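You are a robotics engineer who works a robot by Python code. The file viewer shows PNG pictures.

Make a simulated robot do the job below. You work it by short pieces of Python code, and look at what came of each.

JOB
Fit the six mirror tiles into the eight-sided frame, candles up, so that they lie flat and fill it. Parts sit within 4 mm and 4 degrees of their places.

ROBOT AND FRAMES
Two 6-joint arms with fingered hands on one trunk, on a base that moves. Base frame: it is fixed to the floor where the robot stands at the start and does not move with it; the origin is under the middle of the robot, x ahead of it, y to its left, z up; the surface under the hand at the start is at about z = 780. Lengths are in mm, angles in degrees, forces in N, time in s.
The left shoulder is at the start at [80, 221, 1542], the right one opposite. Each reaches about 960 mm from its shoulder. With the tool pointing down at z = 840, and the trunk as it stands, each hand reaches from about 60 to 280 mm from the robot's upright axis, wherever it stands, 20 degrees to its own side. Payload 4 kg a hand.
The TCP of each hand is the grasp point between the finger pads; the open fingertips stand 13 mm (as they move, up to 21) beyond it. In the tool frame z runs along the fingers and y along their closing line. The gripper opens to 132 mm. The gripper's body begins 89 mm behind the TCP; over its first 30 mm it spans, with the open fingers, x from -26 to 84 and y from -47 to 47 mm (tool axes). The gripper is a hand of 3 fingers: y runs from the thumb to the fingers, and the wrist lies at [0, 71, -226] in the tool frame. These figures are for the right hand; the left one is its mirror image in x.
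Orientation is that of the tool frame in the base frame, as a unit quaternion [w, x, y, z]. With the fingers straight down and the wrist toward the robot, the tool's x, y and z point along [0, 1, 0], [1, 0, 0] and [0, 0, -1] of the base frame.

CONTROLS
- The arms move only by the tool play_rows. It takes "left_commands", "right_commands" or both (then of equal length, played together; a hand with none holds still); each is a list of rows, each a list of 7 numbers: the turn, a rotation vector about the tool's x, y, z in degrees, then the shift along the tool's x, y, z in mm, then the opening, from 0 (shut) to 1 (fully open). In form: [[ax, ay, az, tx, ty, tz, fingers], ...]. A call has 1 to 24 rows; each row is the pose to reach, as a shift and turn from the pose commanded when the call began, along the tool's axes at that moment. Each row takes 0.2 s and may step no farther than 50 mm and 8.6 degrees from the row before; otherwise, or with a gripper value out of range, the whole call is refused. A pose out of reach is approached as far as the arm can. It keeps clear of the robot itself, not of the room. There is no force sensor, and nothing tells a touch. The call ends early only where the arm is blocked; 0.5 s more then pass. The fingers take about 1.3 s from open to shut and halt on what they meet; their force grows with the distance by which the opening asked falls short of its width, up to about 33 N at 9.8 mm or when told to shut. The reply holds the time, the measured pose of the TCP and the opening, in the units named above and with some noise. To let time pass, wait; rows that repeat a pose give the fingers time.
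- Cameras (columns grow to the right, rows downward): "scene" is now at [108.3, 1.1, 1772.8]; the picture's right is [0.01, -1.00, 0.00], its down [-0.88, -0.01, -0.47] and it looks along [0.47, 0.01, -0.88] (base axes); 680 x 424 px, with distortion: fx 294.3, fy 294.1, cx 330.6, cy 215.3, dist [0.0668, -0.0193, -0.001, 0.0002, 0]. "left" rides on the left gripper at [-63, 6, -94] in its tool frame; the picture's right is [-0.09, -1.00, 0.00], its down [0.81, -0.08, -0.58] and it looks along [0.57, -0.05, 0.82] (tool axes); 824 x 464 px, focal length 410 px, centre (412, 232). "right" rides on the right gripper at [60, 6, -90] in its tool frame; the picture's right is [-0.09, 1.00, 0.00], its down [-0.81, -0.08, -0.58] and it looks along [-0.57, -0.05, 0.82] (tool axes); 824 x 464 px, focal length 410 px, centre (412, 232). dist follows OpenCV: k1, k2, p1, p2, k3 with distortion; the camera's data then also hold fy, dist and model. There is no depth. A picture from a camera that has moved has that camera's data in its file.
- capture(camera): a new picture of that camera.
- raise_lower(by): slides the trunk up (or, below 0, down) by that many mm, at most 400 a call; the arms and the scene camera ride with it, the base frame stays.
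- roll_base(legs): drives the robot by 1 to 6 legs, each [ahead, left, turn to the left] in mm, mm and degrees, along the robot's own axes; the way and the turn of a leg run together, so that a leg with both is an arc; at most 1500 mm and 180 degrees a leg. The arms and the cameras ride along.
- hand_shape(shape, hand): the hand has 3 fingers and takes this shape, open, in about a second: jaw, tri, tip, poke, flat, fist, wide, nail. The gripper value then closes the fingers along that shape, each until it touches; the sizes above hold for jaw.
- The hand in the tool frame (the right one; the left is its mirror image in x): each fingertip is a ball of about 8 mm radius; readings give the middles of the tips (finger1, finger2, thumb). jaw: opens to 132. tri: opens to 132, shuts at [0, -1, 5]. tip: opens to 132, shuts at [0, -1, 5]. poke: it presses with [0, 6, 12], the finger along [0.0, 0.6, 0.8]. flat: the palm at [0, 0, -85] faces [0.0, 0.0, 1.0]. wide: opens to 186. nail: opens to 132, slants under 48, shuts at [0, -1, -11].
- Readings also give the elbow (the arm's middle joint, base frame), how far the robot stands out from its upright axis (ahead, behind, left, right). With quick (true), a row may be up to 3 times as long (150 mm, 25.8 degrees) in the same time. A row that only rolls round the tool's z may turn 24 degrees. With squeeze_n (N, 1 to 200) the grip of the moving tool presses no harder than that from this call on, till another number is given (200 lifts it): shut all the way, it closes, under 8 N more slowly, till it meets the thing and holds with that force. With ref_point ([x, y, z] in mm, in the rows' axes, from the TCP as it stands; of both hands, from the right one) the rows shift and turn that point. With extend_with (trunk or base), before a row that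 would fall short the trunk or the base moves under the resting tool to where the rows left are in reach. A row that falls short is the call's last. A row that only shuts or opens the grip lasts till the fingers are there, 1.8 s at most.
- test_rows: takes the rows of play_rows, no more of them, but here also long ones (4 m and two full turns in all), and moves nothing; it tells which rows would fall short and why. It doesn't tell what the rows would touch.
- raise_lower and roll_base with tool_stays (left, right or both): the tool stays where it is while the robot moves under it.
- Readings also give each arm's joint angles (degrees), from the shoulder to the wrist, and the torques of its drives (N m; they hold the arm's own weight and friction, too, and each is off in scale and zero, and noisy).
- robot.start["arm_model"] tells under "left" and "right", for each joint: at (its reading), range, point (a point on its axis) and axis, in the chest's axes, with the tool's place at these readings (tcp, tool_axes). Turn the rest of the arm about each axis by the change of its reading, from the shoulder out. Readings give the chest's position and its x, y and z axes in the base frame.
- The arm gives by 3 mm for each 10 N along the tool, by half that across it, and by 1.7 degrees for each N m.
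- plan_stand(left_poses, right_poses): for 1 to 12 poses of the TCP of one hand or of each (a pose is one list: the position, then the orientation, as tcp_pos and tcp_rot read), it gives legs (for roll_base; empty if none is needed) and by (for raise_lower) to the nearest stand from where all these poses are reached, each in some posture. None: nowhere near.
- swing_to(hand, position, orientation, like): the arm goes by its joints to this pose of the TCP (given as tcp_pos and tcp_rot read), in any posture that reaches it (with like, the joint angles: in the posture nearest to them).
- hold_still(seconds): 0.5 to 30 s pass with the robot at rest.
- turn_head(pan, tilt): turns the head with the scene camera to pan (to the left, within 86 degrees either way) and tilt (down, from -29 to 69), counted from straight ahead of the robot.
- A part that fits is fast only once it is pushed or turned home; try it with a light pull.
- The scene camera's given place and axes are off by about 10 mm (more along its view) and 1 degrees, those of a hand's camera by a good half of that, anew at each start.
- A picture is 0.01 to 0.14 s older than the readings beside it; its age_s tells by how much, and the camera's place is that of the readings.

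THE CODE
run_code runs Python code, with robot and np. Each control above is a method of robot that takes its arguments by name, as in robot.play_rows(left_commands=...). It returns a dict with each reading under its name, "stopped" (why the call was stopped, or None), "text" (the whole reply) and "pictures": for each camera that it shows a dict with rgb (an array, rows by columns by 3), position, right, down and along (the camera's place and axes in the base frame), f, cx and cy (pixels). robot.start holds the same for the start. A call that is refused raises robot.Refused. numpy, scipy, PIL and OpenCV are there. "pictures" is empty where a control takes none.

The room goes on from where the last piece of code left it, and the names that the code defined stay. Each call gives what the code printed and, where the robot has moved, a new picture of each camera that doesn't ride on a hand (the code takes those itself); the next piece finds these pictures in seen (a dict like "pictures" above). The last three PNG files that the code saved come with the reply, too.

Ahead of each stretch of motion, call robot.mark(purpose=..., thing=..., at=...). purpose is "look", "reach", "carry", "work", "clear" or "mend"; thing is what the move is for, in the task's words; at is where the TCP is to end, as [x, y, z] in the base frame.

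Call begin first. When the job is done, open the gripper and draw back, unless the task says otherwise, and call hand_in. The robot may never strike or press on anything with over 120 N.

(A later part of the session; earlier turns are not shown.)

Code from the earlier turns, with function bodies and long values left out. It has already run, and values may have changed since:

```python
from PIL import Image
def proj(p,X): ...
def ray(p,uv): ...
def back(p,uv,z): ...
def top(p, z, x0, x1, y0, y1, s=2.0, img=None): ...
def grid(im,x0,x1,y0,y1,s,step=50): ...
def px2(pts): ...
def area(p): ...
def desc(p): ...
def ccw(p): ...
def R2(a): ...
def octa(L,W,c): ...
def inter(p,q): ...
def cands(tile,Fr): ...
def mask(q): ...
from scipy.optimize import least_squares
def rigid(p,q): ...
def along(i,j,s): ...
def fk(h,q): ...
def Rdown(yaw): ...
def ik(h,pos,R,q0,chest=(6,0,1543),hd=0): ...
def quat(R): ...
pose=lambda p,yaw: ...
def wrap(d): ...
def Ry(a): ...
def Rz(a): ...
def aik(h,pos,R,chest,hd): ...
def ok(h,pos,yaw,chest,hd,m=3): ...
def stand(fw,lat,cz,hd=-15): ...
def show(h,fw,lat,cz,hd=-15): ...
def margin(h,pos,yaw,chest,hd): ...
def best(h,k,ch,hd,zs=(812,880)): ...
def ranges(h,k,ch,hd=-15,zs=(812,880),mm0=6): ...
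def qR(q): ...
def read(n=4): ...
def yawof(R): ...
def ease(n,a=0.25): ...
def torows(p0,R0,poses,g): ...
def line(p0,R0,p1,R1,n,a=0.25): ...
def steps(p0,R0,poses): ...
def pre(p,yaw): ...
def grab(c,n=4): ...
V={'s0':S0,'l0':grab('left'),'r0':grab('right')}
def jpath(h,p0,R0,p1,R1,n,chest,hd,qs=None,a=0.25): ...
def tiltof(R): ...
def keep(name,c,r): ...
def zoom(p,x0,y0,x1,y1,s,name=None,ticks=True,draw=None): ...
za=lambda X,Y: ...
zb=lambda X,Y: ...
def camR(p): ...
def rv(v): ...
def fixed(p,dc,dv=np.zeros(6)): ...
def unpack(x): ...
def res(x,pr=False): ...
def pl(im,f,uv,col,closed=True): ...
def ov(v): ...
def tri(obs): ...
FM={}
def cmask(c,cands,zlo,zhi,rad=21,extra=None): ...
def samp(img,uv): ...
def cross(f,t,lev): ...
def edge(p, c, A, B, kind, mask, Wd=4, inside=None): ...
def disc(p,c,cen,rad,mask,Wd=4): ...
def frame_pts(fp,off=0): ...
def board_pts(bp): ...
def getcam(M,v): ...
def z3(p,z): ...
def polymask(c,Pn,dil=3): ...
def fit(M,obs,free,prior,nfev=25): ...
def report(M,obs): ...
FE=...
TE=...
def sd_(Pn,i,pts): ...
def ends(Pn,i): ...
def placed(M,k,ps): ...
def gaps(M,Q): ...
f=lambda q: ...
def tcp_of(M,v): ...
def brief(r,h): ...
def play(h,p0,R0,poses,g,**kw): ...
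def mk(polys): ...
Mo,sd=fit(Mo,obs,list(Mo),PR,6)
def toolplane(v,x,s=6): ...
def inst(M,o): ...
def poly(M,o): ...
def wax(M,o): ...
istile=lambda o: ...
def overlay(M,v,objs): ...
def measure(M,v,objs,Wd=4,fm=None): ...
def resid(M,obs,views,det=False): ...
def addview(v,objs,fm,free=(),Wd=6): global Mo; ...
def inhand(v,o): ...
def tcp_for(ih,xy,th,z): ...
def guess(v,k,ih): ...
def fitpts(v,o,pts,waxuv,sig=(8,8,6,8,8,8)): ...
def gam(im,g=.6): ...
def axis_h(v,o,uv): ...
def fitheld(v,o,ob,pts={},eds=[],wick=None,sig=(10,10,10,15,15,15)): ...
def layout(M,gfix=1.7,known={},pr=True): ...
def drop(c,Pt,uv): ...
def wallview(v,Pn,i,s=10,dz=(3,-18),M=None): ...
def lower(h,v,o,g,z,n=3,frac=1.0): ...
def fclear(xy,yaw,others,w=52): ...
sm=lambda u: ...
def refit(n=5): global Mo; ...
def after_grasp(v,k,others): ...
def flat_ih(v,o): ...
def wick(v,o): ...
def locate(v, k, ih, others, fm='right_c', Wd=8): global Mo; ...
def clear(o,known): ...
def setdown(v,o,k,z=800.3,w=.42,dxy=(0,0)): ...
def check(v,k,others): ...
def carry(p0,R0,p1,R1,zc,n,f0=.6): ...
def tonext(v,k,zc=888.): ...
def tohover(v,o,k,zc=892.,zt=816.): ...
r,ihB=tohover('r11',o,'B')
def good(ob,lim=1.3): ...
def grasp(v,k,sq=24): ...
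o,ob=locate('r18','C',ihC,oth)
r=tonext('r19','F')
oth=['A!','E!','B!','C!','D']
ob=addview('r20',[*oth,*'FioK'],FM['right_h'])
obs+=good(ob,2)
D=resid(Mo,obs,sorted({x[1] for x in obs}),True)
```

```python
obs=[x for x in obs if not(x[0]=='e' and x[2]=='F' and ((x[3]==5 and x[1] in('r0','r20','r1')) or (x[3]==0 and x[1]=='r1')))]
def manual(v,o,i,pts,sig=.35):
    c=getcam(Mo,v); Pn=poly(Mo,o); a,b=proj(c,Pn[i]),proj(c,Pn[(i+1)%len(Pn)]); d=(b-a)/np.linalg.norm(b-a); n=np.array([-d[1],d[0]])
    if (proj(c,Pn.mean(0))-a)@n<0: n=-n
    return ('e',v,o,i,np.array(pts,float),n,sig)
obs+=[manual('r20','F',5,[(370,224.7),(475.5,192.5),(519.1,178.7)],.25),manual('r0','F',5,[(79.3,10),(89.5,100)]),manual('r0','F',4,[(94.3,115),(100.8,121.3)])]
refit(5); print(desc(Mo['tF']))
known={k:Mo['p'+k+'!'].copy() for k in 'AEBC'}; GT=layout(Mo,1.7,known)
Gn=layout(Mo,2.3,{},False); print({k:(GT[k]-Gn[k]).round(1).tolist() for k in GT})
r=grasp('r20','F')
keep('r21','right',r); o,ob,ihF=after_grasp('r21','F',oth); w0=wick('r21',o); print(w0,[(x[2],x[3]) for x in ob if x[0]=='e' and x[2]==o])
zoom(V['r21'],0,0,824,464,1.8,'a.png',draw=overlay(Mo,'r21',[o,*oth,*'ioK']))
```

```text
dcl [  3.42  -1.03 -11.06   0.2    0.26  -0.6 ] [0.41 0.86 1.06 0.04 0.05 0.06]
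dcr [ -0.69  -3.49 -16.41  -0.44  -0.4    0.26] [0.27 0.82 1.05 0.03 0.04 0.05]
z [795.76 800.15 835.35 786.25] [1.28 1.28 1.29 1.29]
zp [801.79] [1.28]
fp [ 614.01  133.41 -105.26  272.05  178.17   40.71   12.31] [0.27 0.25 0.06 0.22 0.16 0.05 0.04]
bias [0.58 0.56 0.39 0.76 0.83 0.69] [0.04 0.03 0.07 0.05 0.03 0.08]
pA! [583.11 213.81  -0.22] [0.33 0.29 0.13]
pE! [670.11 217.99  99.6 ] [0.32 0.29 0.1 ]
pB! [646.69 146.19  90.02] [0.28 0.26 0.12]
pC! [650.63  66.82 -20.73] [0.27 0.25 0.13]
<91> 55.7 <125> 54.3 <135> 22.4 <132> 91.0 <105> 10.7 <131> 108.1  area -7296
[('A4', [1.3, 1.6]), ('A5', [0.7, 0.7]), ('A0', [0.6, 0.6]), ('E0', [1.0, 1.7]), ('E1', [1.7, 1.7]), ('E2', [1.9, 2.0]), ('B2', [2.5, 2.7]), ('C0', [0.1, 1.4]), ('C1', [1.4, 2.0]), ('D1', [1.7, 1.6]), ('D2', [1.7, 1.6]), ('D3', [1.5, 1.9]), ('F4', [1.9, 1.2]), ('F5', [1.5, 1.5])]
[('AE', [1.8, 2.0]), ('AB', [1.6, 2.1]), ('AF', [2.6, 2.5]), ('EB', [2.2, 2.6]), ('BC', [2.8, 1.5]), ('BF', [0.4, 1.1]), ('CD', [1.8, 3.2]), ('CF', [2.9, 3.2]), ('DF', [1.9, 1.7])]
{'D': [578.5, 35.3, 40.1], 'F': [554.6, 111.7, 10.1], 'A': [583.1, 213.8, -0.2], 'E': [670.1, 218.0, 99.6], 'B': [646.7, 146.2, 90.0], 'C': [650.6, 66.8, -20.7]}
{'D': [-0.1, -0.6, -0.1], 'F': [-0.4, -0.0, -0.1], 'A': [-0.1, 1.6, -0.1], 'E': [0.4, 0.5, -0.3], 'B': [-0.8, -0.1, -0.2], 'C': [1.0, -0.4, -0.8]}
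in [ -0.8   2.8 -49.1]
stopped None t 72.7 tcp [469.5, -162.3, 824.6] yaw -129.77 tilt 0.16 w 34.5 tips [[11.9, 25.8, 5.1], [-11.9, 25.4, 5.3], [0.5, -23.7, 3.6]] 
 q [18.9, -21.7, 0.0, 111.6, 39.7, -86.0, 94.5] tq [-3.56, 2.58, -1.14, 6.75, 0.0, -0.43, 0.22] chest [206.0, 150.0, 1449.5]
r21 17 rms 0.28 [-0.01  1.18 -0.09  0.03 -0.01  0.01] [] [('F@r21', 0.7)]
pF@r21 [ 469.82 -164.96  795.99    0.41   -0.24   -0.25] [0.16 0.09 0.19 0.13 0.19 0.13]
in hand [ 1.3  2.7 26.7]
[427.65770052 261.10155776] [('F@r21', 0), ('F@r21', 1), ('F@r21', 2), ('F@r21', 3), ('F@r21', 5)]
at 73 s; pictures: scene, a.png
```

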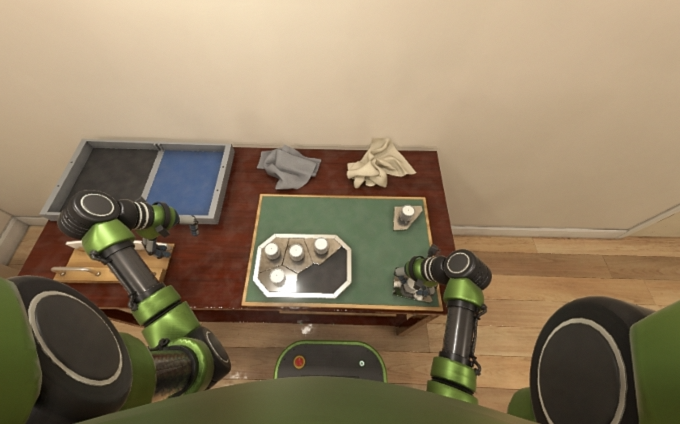

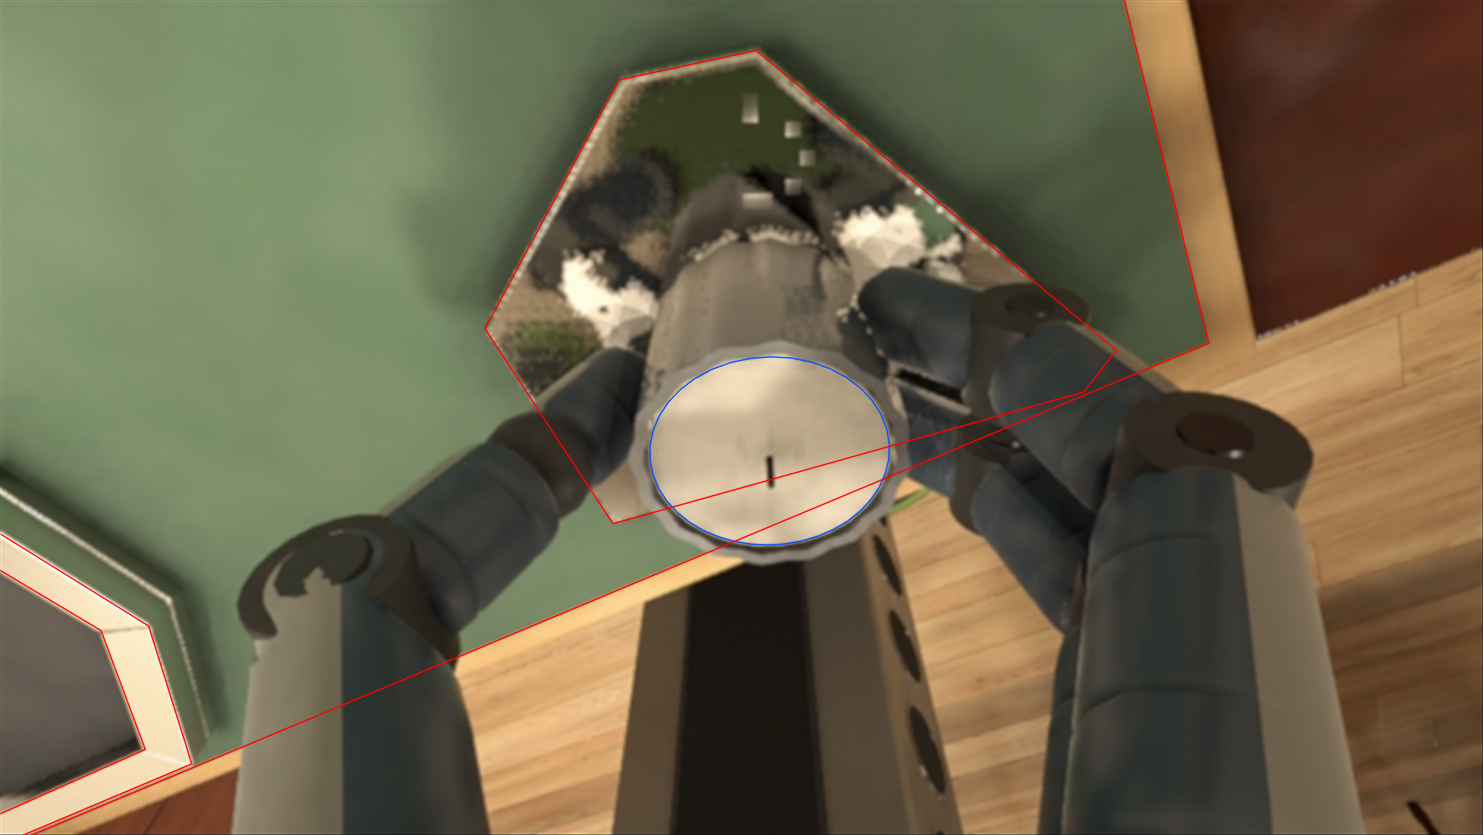

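```python
obs+=good([x for x in ob if x[2]!=o])
def maximin(known,T=.35):
    ks=[k for k in 'ABCDEF' if k not in known]
    mf=np.array([k not in known for k,i,j in FE]); mt=np.array([not(a in known and b in known) for a,i,b,j in TE])
    def allp(x): return {**{k:x[3*i:3*i+3] for i,k in enumerate(ks)},**known}
    def f(x):
        gf,gt=gaps(Mo,{k:placed(Mo,k,p) for k,p in allp(x).items()}); return np.exp(-(np.r_[gf[mf].ravel(),gt[mt].ravel()]-1)/(2*T))
    Gn=allp(least_squares(f,np.ravel([GT[k] for k in ks])).x)
    gf,gt=gaps(Mo,{k:placed(Mo,k,Gn[k]) for k in Gn})
    print([(k+str(i),g.round(1).tolist()) for (k,i,j),g,m in zip(FE,gf,mf) if m],[(a+b,g.round(1).tolist()) for (a,i,b,j),g,m in zip(TE,gt,mt) if m],{k:Gn[k].round(2).tolist() for k in ks}); return Gn
GT=maximin(known)
r,ihF=tohover('r21',o,'F',zt=815.5)
keep('r22','right',r); o,ob=locate('r22','F',ihF,oth); print(wick('r22',o)); clear(o,known)
zoom(V['r22'],0,0,824,464,1.8,'a.png',draw=overlay(Mo,'r22',[o,*oth,*'ioK']))
```

```text
[('D1', [1.8, 1.7]), ('D2', [1.9, 1.9]), ('D3', [1.8, 2.3]), ('F4', [1.6, 0.9]), ('F5', [1.2, 1.3])] [('AF', [2.8, 2.6]), ('BF', [0.7, 1.4]), ('CD', [1.7, 2.9]), ('CF', [3.2, 3.4]), ('DF', [1.7, 1.5])] {'D': [578.67, 35.56, 40.01], 'F': [554.32, 111.6, 10.06]}
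to [554.6 114.8 842.2] -119.4 0.7
stopped None t 76.6 tcp [556.7, 115.7, 843.1] yaw -119.66 tilt 0.57 w 34.2 tips [[11.9, 25.8, 5.1], [-11.9, 25.4, 5.3], [0.8, -23.9, 2.6]] 
 q [-40.3, -8.7, 0.0, 104.4, 23.9, -63.6, 140.5] tq [-2.7, 7.01, -0.96, 7.14, -0.01, 0.1, 0.13] chest [206.9, 150.9, 1449.9]
r22 15 rms 0.86 [ 0.78 -0.71 -1.25  0.06 -0.07  0.01] [('A!2', [1.6, 2.7]), ('E!3', [-1.0, -0.9]), ('B!0', [1.1, 1.6]), ('C!4', [-1.6, -0.8]), ('i6', [0.6, 1.0])] [('A!', 0.9), ('B!', 0.6)]
sd [0.21 0.13 0.08 0.04 0.07 0.03] tile [555.69 112.93 816.56   0.24  -0.11   9.86] goal [554.32 111.6   10.06]
[429.70496468 260.86911554]
gaps [('F4', [3.3, 2.7]), ('F5', [1.9, 2.4])] [('AF', [1.2, 0.8]), ('BF', [-0.9, -0.5]), ('CF', [2.5, 2.7]), ('DF?', [2.7, 2.3])]
at 77 s; pictures: scene, a.png
```

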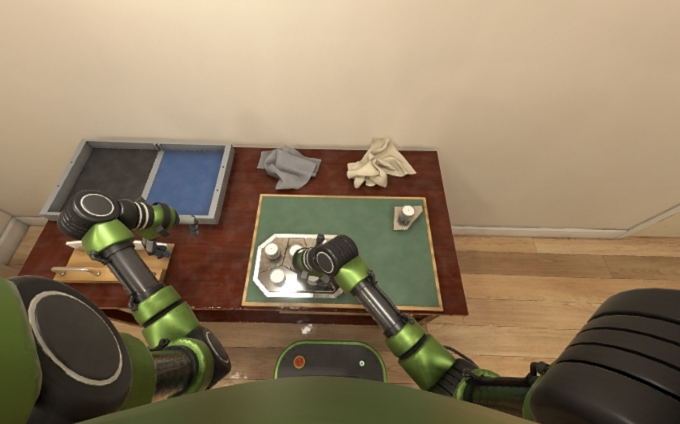

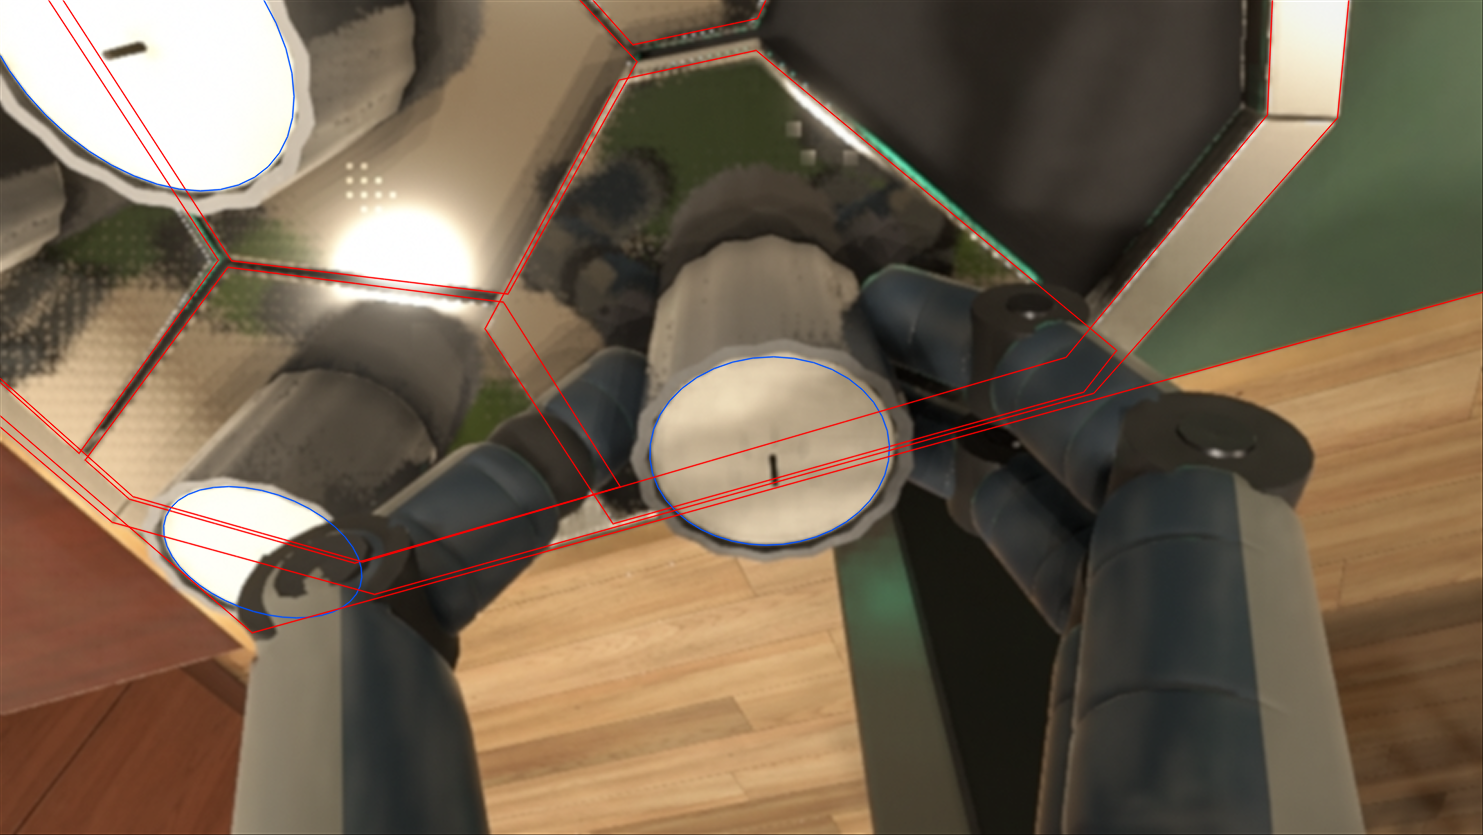

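```python
a=zoom(V['r21'],255,10,585,230,4,draw=overlay(Mo,'r21',['F@r21'])); b=zoom(V['r22'],255,10,585,230,4,draw=overlay(Mo,'r22',[o]))
Image.fromarray(gam(a,.75)).save('a.png'); Image.fromarray(gam(b,.75)).save('b.png')
def ridge(v,o,i,Wd=6,rng=(.1,.9)):
    c=getcam(Mo,v); Pn=poly(Mo,o); a,b=proj(c,Pn[i]),proj(c,Pn[(i+1)%len(Pn)]); d=(b-a)/np.linalg.norm(b-a); n=np.array([-d[1],d[0]])
    if (proj(c,Pn.mean(0))-a)@n<0: n=-n
    t=np.arange(-Wd,Wd+3.01,1.); s=np.linspace(*rng,30)
    return samp(V[v]['rgb'],a+(b-a)*s[:,None,None]+t[None,:,None]*n).mean((0,2)).round().astype(int)
for i,rg in [(0,(.05,.3)),(1,(.1,.45)),(1,(.55,.9)),(2,(.1,.9)),(3,(.05,.3)),(3,(.4,.7))]:
    print(i,rg,'\n',ridge('r21','F@r21',i,rng=rg),'\n',ridge('r22',o,i,rng=rg))
```

```text
0 (0.05, 0.3) 
 [79 80 80 81 82 84 87 92 96 97 96 95 93 93 93 93] 
 [85 86 87 89 92 89 81 73 63 53 46 41 37 36 36 35]
1 (0.1, 0.45) 
 [ 70  69  68  68  72  89 119 146 162 159 134 107  97  95  93  91] 
 [105 101  99 102 114 128 131 127 121 109  98  92  90  89  88  87]
1 (0.55, 0.9) 
 [ 66  64  63  63  63  75 108 146 171 178 166 140 119 111 108 104] 
 [ 58  55  54  54  64  91 118 134 143 144 127 103  88  81  76  70]
2 (0.1, 0.9) 
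 [ 56  53  53  59  71  90 115 138 149 142 119  94  77  67  58  52] 
 [122 134 135 131 124 118 119 125 122 101  75  60  55  53  51  50]
3 (0.05, 0.3) 
 [ 43  41  41  45  57  77 101 119 125 125 125 117  98  75  55  45] 
 [ 55  67  83  98 112 129 148 165 193 219 225 215 189 145 103  84]
3 (0.4, 0.7) 
 [ 47  47  46  48  57  76 102 124 138 132 110  91  86  87  89  92] 
 [ 33  56  92 121 129 122 120 125 117  94  69  56  52  49  48  47]
at 77 s; pictures: a.png, b.png
```

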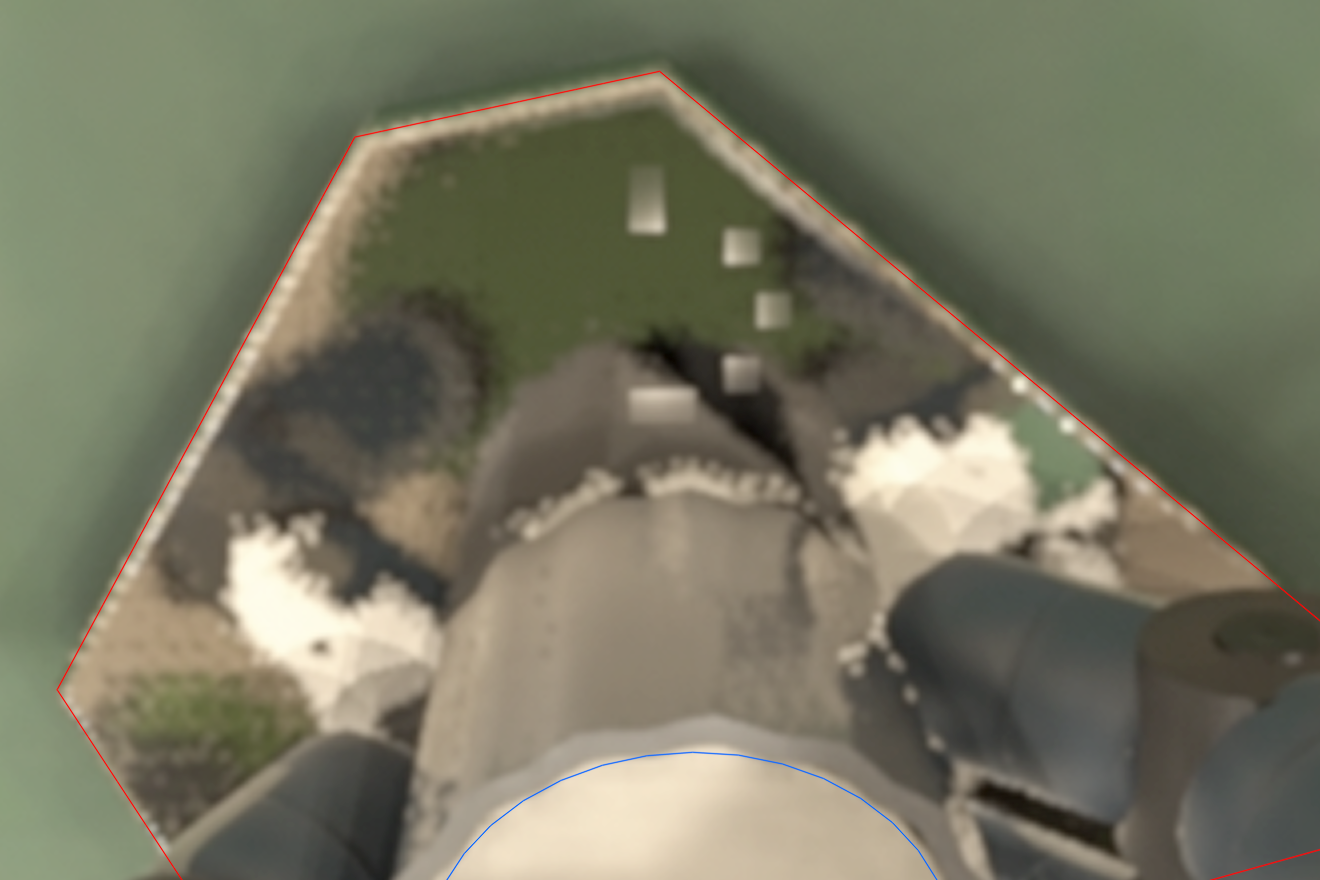

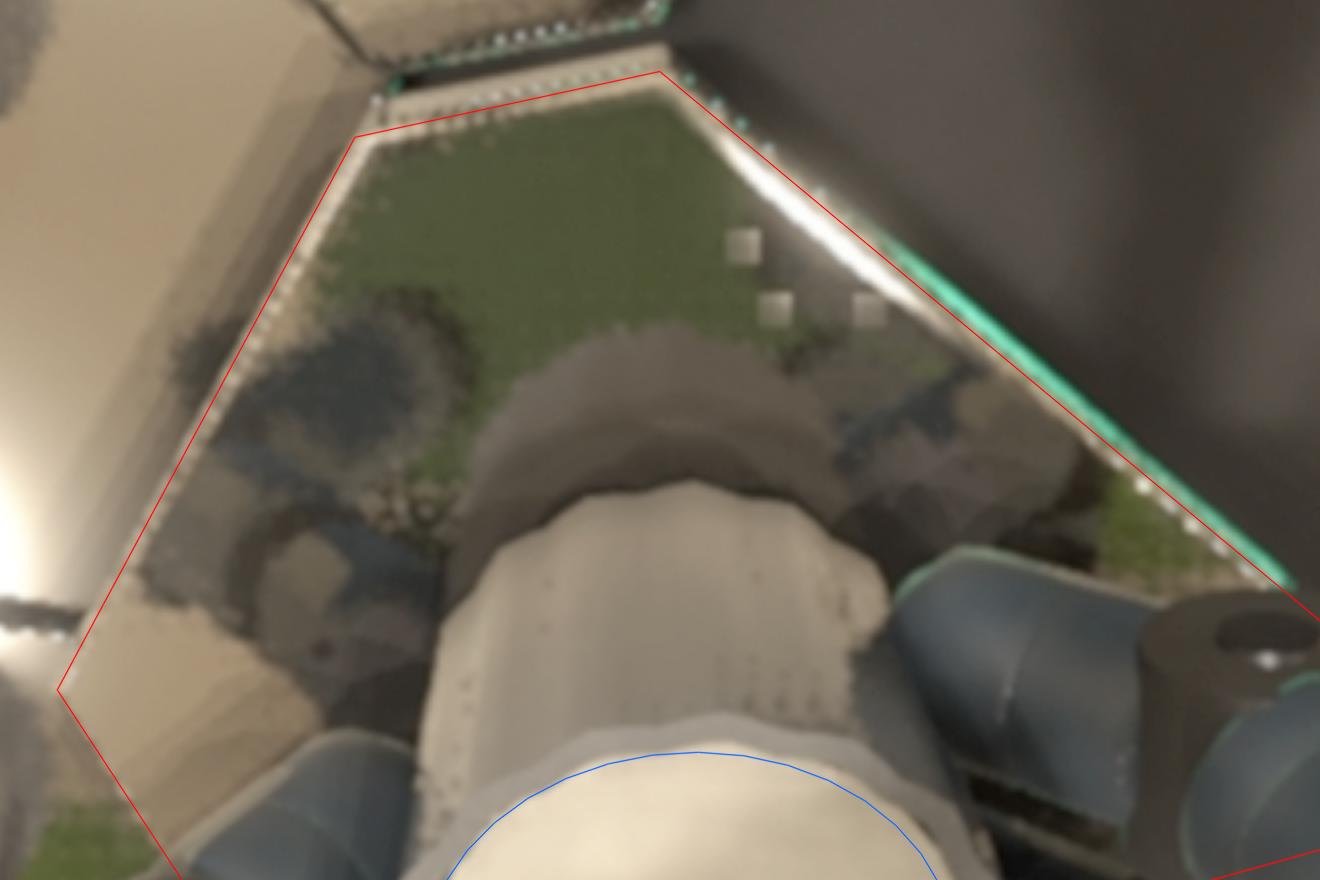

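```python
ihF=(ihF[0]+[.45,-.05,0],ihF[1]); o=guess('r22','F',ihF); obs+=good(ob)
r,_=lower('right','r22',o,GT['F'],813.3,2)
keep('r23','right',r); o,ob=locate('r23','F',ihF,oth); print(wick('r23',o)); clear(o,known)
zoom(V['r23'],0,0,824,464,1.8,'a.png',draw=overlay(Mo,'r23',[o,*oth,*'ioK']))
```

```text
move [-1.8 -1.  -3.3]
stopped None t 77.4 tcp [554.9, 113.9, 840.5] yaw -119.66 tilt 0.46 w 34.2 tips [[11.9, 25.8, 5.1], [-11.9, 25.4, 5.3], [0.8, -23.9, 2.6]] 
 q [-40.3, -9.0, 0.0, 104.3, 24.0, -63.1, 140.1] tq [-3.52, 6.66, -1.05, 7.01, -0.13, 0.11, 0.16] chest [206.8, 150.8, 1449.9]
r23 17 rms 0.90 [0.49 0.35 0.04 0.21 0.07 0.01] [('A!0', [1.0, 0.6]), ('A!2', [0.6, 2.3]), ('B!0', [1.3, 1.6]), ('o6', [-2.7, -2.7])] [('A!', 0.8), ('B!', 0.9)]
sd [0.19 0.11 0.07 0.03 0.06 0.03] tile [554.52 111.32 813.46   0.26  -0.12   9.88] goal [554.32 111.6   10.06]
[428.99682399 260.60757811]
gaps [('F4', [1.5, 0.9]), ('F5', [1.2, 1.7])] [('AF', [3.1, 2.7]), ('BF', [0.7, 1.2]), ('CF', [2.9, 3.1]), ('DF?', [1.5, 1.1])]
at 77 s; pictures: scene, a.png
```

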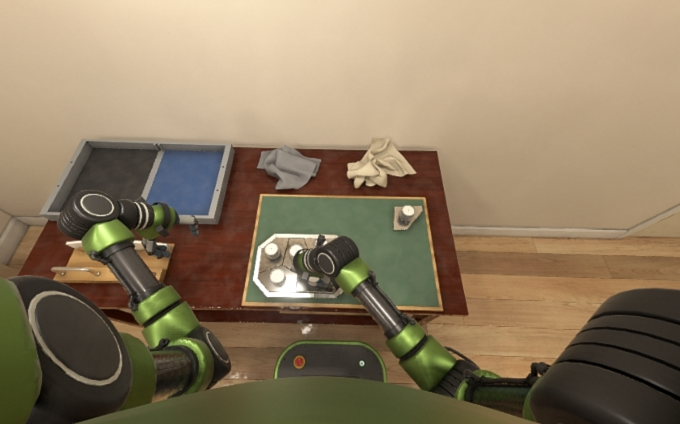

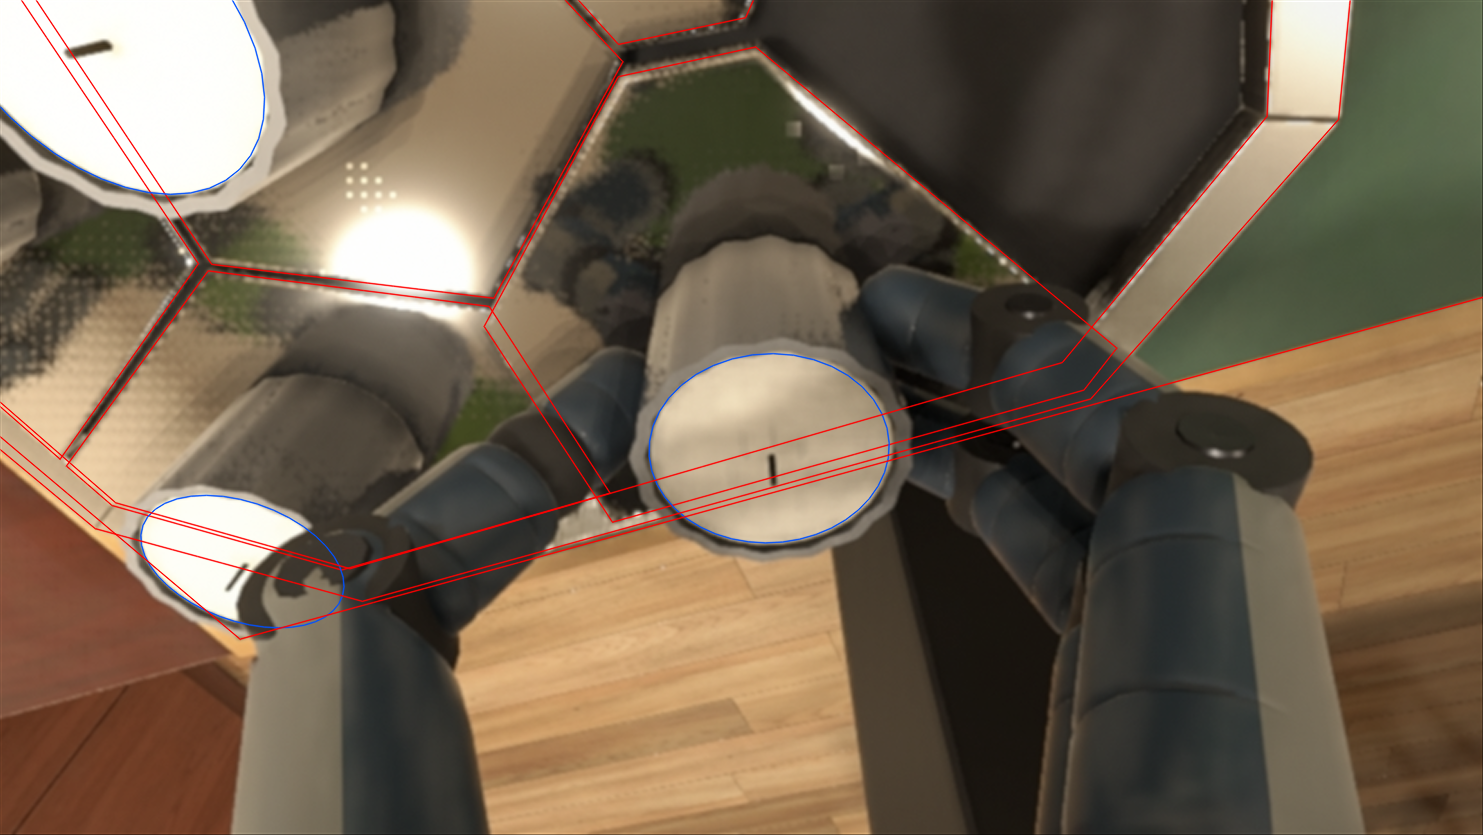

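```python
r,_=lower('right','r23',o,np.r_[Mo['p'+o][:2]+[-.25,-.1],GT['F'][2]-.1],805.3,3)
keep('r24','right',r); o,ob=locate('r24','F',ihF,oth); print(wick('r24',o)); clear(o,known)
zoom(V['r24'],0,0,824,464,1.8,'a.png',draw=overlay(Mo,'r24',[o,*oth,*'ioK']))
Image.fromarray(gam(zoom(V['r24'],230,0,660,320,3),.75)).save('b.png')
```

```text
move [-0.2  0.  -8.2]
stopped None t 78.3 tcp [553.0, 113.9, 832.2] yaw -119.66 tilt 1.15 w 34.2 tips [[11.9, 25.8, 5.1], [-11.9, 25.4, 5.3], [0.8, -23.9, 2.6]] 
 q [-40.5, -8.8, 0.0, 102.8, 23.7, -62.2, 139.9] tq [-3.19, 7.37, -1.13, 7.08, -0.01, 0.1, 0.1] chest [206.9, 150.9, 1449.9]
r24 16 rms 0.80 [ 1.38 -0.4  -0.48  0.14  0.13 -0.07] [('A!2', [0.2, 1.4]), ('B!0', [1.3, 1.5]), ('C!3', [-1.7, 0.2]), ('o6', [-1.9, -2.0])] [('A!', 0.8), ('B!', 1.2)]
sd [0.17 0.11 0.07 0.03 0.06 0.03] tile [554.02 110.4  804.79  -0.22   0.12   9.88] goal [554.32 111.6   10.06]
[428.50654674 260.4519384 ]
gaps [('F4', [0.6, -0.0]), ('F5', [1.0, 1.5])] [('AF', [4.1, 3.7]), ('BF', [1.5, 2.0]), ('CF', [3.0, 3.1]), ('DF?', [0.8, 0.4])]
at 78 s; pictures: scene, a.png, b.png
```

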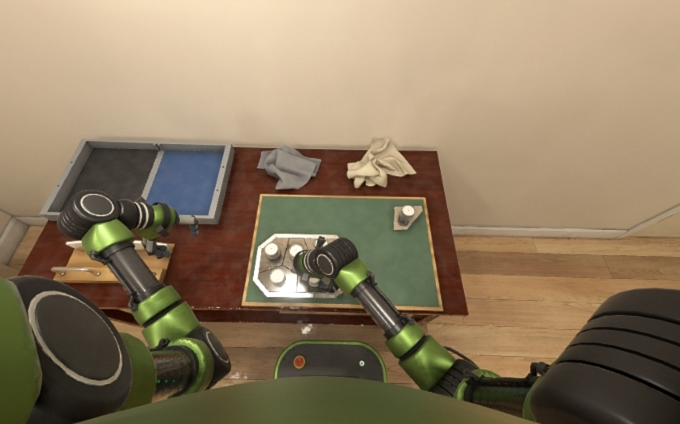

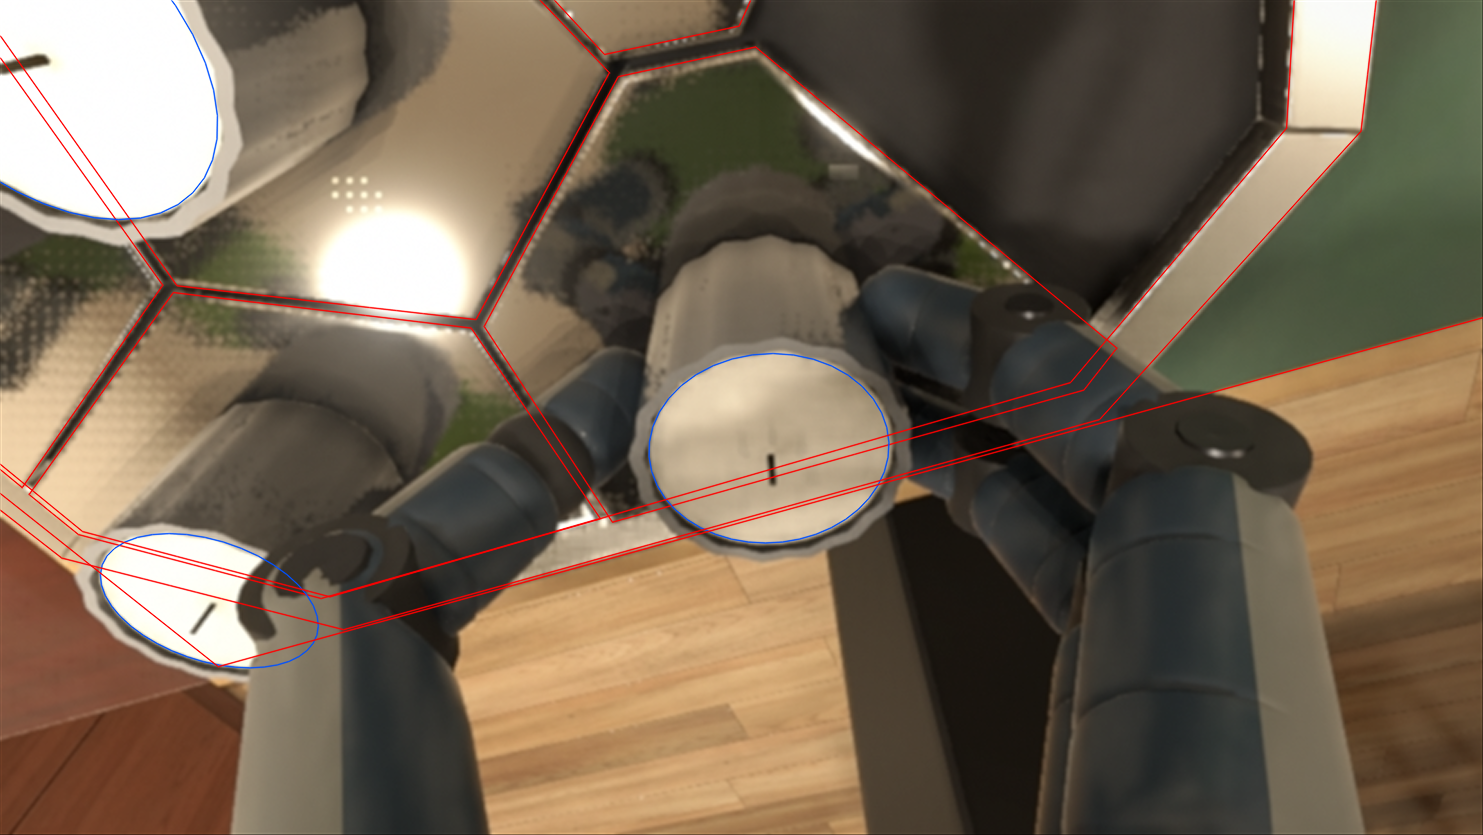

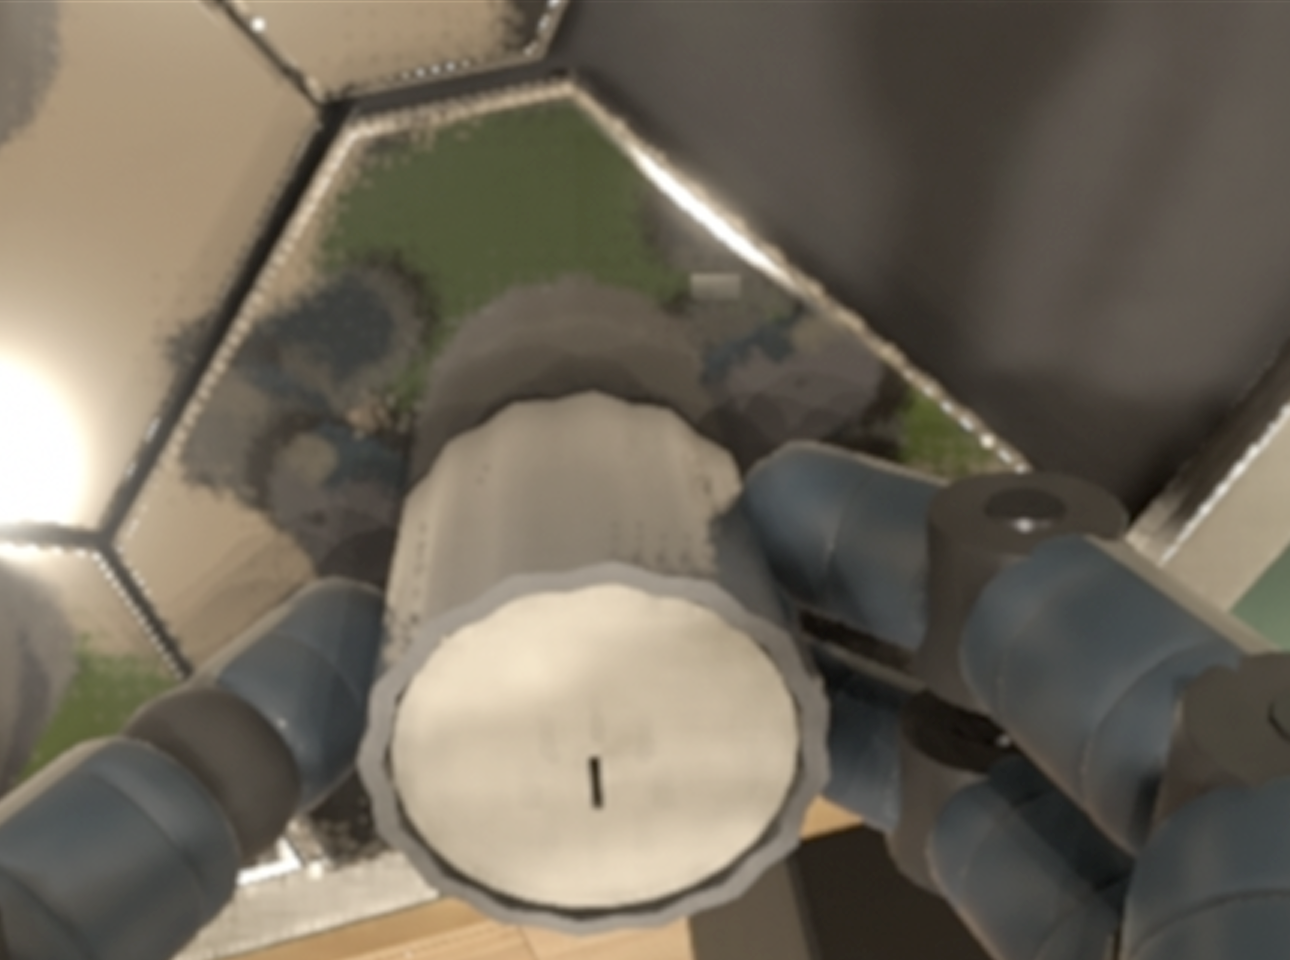

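```python
def setdown(v,o,k,z=800.5,w=.42,dxy=(0,0)):
    p0,R0=tcp_of(Mo,v); dz=z-Mo['p'+o][2]; pa=p0+[dxy[0],dxy[1],dz*.25]; p1=p0+[dxy[0],dxy[1],dz]; print('down',(p1-p0).round(1))
    return play('right',p0,R0,[(pa,R0),((pa+p1)/2,R0),(p1,R0),(p1,R0)],[0,0,0,w])
r=setdown('r24',o,'F',800.5,dxy=(0.1,1.6))
keep('r25','right',r); ob=check('r25','F',oth)
zoom(V['r25'],0,0,824,464,1.8,'a.png',draw=overlay(Mo,'r25',['F!',*oth,*'ioK']))
```

```text
down [ 0.1  1.6 -4.3]
stopped None t 80.0 tcp [552.9, 114.6, 827.5] yaw -119.66 tilt 1.15 w 55.0 tips [[10.8, 35.2, 4.9], [-11.8, 35.5, 5.3], [-0.5, -37.0, 3.9]] 
 q [-40.6, -8.7, 0.0, 101.9, 23.8, -61.5, 139.7] tq [-3.06, 6.69, -1.01, 6.63, -0.14, -0.06, 0.15] chest [206.7, 150.9, 1449.9]
r25 26 rms 1.07 [ 0.51 -0.63  0.79  0.24  0.07  0.04] [('F!5', [-2.2, -2.3]), ('A!2', [0.2, 1.1]), ('A!3', [2.6, 3.5]), ('B!0', [1.3, 2.0]), ('C!3', [-2.0, -2.3]), ('i4', [-0.5, -2.3]), ('o6', [-1.4, -1.4])] [('F!', 0.6), ('A!', 0.6), ('B!', 1.1)]
pF! [554.17 112.13  10.53] [0.08 0.07 0.16]
[('F!', 0), ('F!', 1), ('F!', 2), ('F!', 3), ('F!', 5), ('A!', 0), ('A!', 1), ('A!', 2), ('A!', 3), ('A!', 4), ('E!', 3), ('E!', 4), ('B!', 0), ('B!', 1), ('B!', 3), ('C!', 3), ('C!', 4)]
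gaps [('F4', [1.9, 1.2]), ('F5', [1.3, 0.6])] [('AF', [2.2, 2.4]), ('BF', [0.5, 1.6]), ('CF', [3.5, 3.9]), ('DF', [1.7, 2.3])]
at 80 s; pictures: scene, a.png
```

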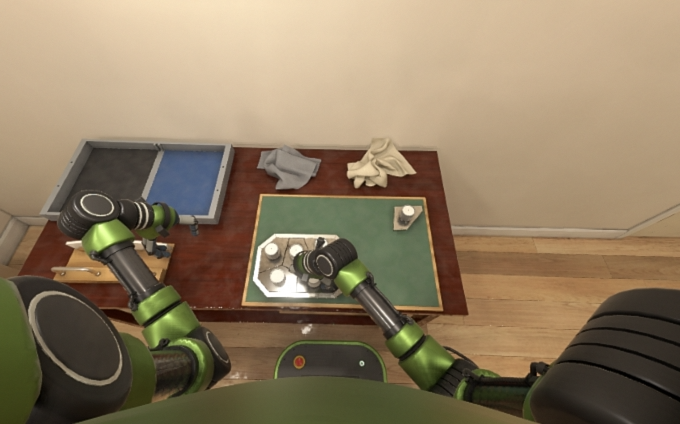

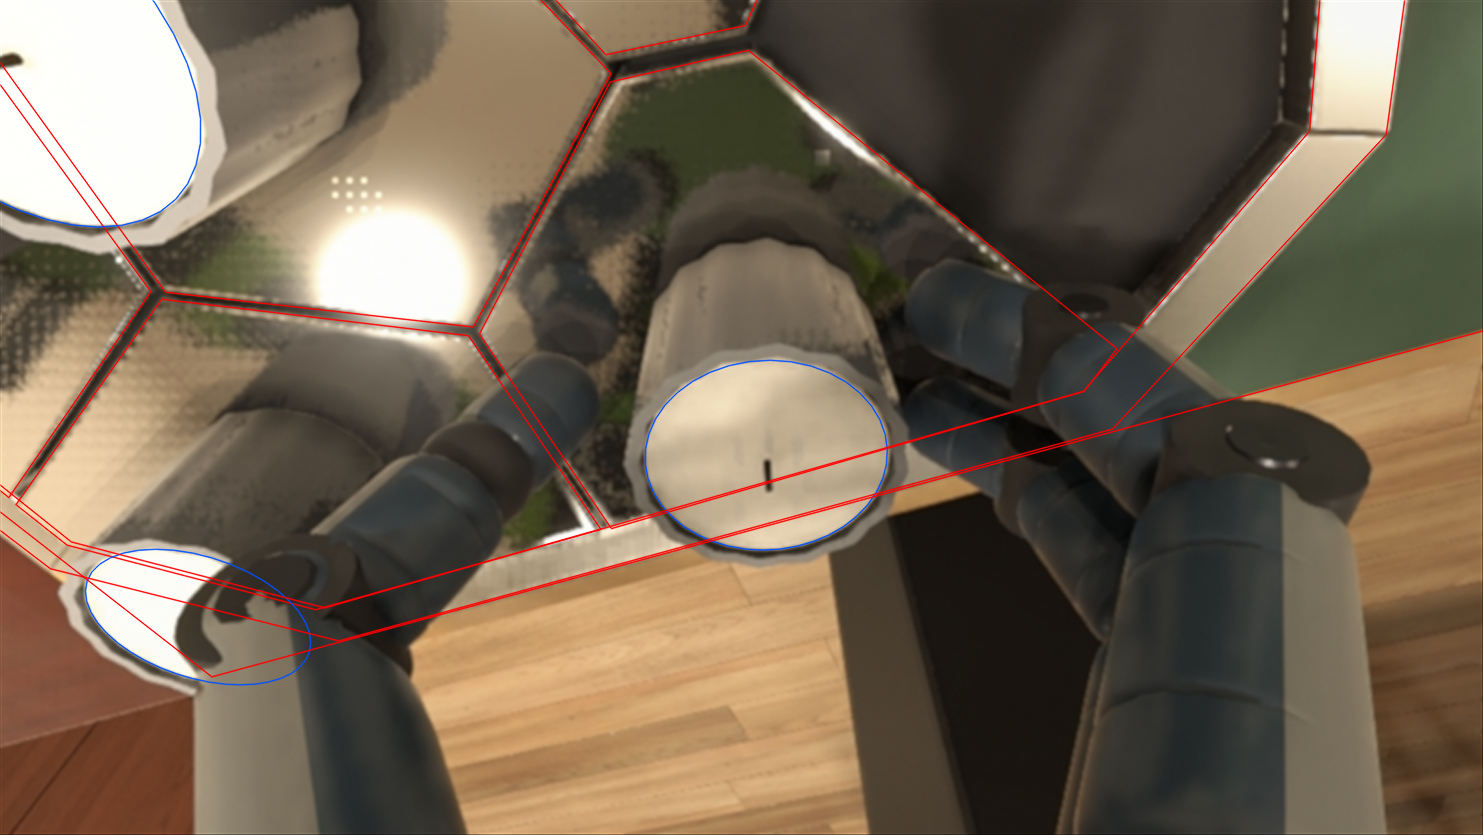

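```python
obs+=good(ob)
r=tonext('r25','D')
oth=['A!','E!','B!','C!','F!']
keep('r26','right',r); ob=addview('r26',[*oth,*'DioK'],FM['right_h']); obs+=good(ob,2); refit(4)
print([(x[2],x[3]) for x in ob if x[0]=='e']); print(desc(Mo['tD']))
zoom(V['r26'],0,0,824,464,1.8,'a.png',draw=overlay(Mo,'r26',[*oth,*'DioK']))
```

```text
stopped None t 83.9 tcp [697.7, -236.7, 874.7] yaw -151.49 tilt 0.00 w 64.8 tips [[11.8, 40.7, 4.7], [-11.7, 41.4, 4.4], [-0.7, -41.9, 4.5]] 
 q [9.6, 10.4, 0.0, 87.9, 32.3, -74.1, 124.8] tq [-3.2, 12.48, -1.02, 6.43, -0.01, -0.08, 0.14] chest [207.5, 148.6, 1450.0]
r26 27 rms 0.21 [ 0.91  1.12  1.76  0.01 -0.05 -0.04] [] [('D', 0.4)]
dcl [  3.27  -0.9  -11.28   0.2    0.27  -0.6 ] [0.4  0.84 1.05 0.04 0.05 0.05]
dcr [ -0.74  -3.29 -16.68  -0.46  -0.41   0.25] [0.25 0.81 1.03 0.03 0.04 0.05]
z [795.9  800.3  835.5  786.36] [1.27 1.27 1.27 1.27]
zp [801.93] [1.27]
fp [ 613.89  133.48 -105.26  272.15  178.2    40.72   12.38] [0.25 0.23 0.05 0.21 0.15 0.05 0.04]
bias [0.58 0.52 0.37 0.75 0.8  0.66] [0.04 0.03 0.07 0.05 0.03 0.08]
pA! [582.95 213.95  -0.18] [0.3  0.27 0.1 ]
pE! [670.   218.11  99.53] [0.3  0.27 0.09]
pB! [646.54 146.27  89.93] [0.26 0.25 0.1 ]
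pC! [650.63  66.93 -20.83] [0.25 0.24 0.1 ]
pF! [553.94 112.23  10.22] [0.27 0.26 0.19]
[('C!', 2), ('D', 0), ('D', 2), ('D', 3), ('D', 4), ('i', 0), ('i', 1), ('i', 2), ('o', 0), ('o', 1), ('o', 2), ('K', 0), ('K', 0), ('K', 0), ('K', 0), ('K', 0), ('K', 0), ('K', 1), ('K', 1), ('K', 1), ('K', 1), ('K', 1), ('K', 1), ('K', 1), ('K', 2), ('K', 2), ('K', 2)]
<101> 92.8 <91> 19.3 <135> 95.6 <135> 43.5 <79> 89.9  area -6650
at 84 s; pictures: scene, a.png
```

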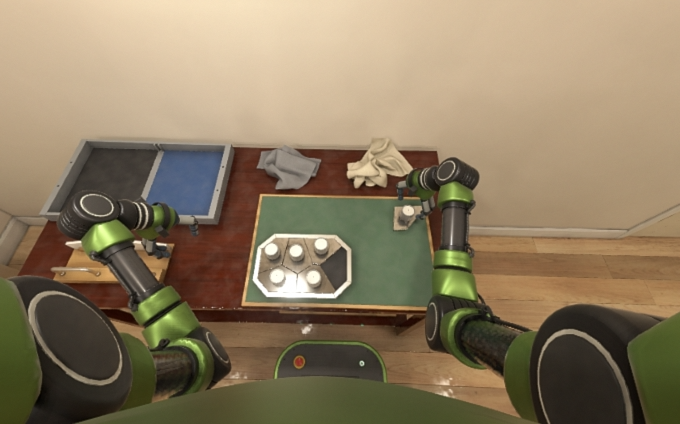

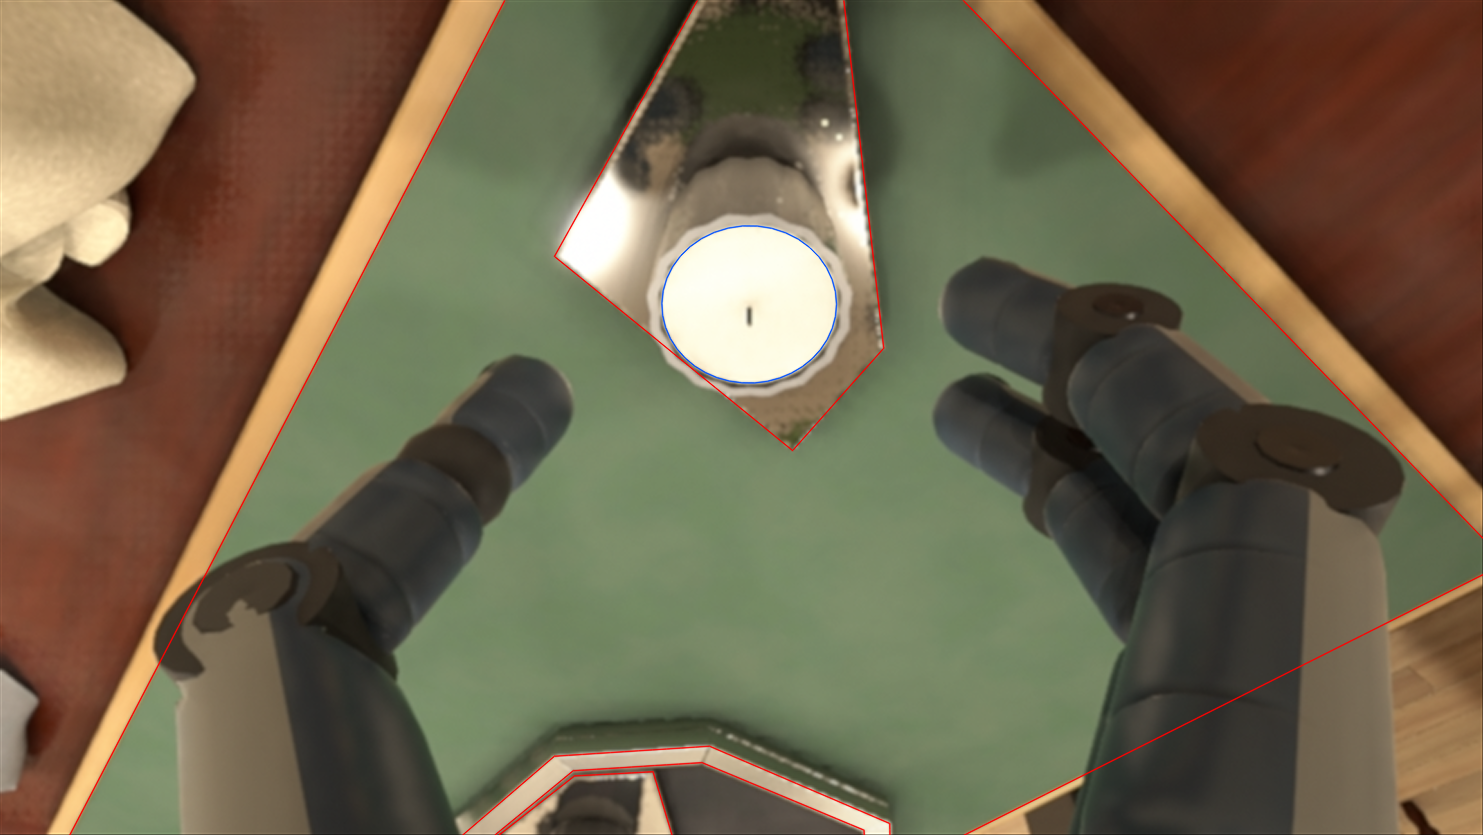

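```python
known={k:Mo['p'+k+'!'].copy() for k in 'AEBCF'}; GT=maximin(known)
r=grasp('r26','D')
keep('r27','right',r); o,ob,ihD=after_grasp('r27','D',oth); w0=wick('r27',o); print(w0,[(x[2],x[3]) for x in ob if x[0]=='e' and x[2]==o])
zoom(V['r27'],0,0,824,464,1.8,'a.png',draw=overlay(Mo,'r27',[o,*oth,*'ioK']))
if np.abs(ihD[0]-ihB[0]).max()<2.5 and 32<r['right_gripper_width']<38:
    r,ihD=tohover('r27',o,'D',zt=815.5)
    keep('r28','right',r); o,ob=locate('r28','D',ihD,oth); print(wick('r28',o)); clear(o,known)
    zoom(V['r28'],0,0,824,464,1.8,'b.png',draw=overlay(Mo,'r28',[o,*oth,*'ioK']))
```

```text
[('D1', [2.0, 2.0]), ('D2', [2.0, 2.2]), ('D3', [1.9, 2.2])] [('CD', [1.7, 3.1]), ('DF', [1.8, 2.0])] {'D': [578.34, 35.82, 39.96]}
in [  1.2   0.1 -50.4]
stopped None t 87.4 tcp [701.1, -237.1, 823.1] yaw -152.01 tilt 0.16 w 35.4 tips [[11.5, 24.9, 5.2], [-11.2, 26.3, 4.5], [-0.3, -25.6, 1.9]] 
 q [9.4, 11.1, 0.0, 78.7, 33.6, -66.7, 120.6] tq [-3.28, 13.5, -1.07, 6.79, 0.06, -0.25, 0.21] chest [207.7, 148.6, 1450.0]
r27 16 rms 0.06 [ 0.13 -0.3   0.59 -0.04  0.   -0.02] [] [('D@r27', 0.4)]
pD@r27 [ 699.6  -236.91  795.38   -0.03   -0.48    0.03] [0.11 0.12 0.36 0.22 0.24 0.12]
in hand [-0.7  2.2 27.5]
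[426.60815376 265.1924869 ] [('D@r27', 0), ('D@r27', 2), ('D@r27', 4)]
to [580.   37.8 843. ] -112.0 0.7
stopped None t 91.4 tcp [581.0, 37.6, 844.1] yaw -112.26 tilt 0.57 w 35.8 tips [[11.5, 24.9, 5.2], [-11.2, 26.3, 4.5], [-0.6, -24.0, 3.6]] 
 q [-24.8, -7.5, 0.0, 103.3, 33.9, -74.8, 119.3] tq [-3.67, 7.43, -1.02, 7.05, 0.07, -0.08, 0.16] chest [207.1, 149.5, 1450.7]
r28 13 rms 0.79 [ 0.66 -1.16 -0.47  0.08  0.21  0.15] [('B!3', [-1.2, -0.9]), ('C!3', [-1.6, -1.7]), ('i4', [1.8, 1.7])] [('A!', 1.2), ('B!', 1.0), ('C!', 0.7), ('F!', 0.7)]
sd [0.17 0.1  0.11 0.03 0.04 0.04] tile [580.81  35.59 815.32   0.07  -0.18  39.8 ] goal [578.34  35.82  39.96]
[427.31995913 265.22373197]
gaps [('D1', [0.5, 0.5]), ('D2', [2.3, 2.8]), ('D3', [3.9, 4.4])] [('CD', [-0.2, 0.9]), ('DF', [2.6, 3.1])]
at 91 s; pictures: scene, a.png, b.png
```

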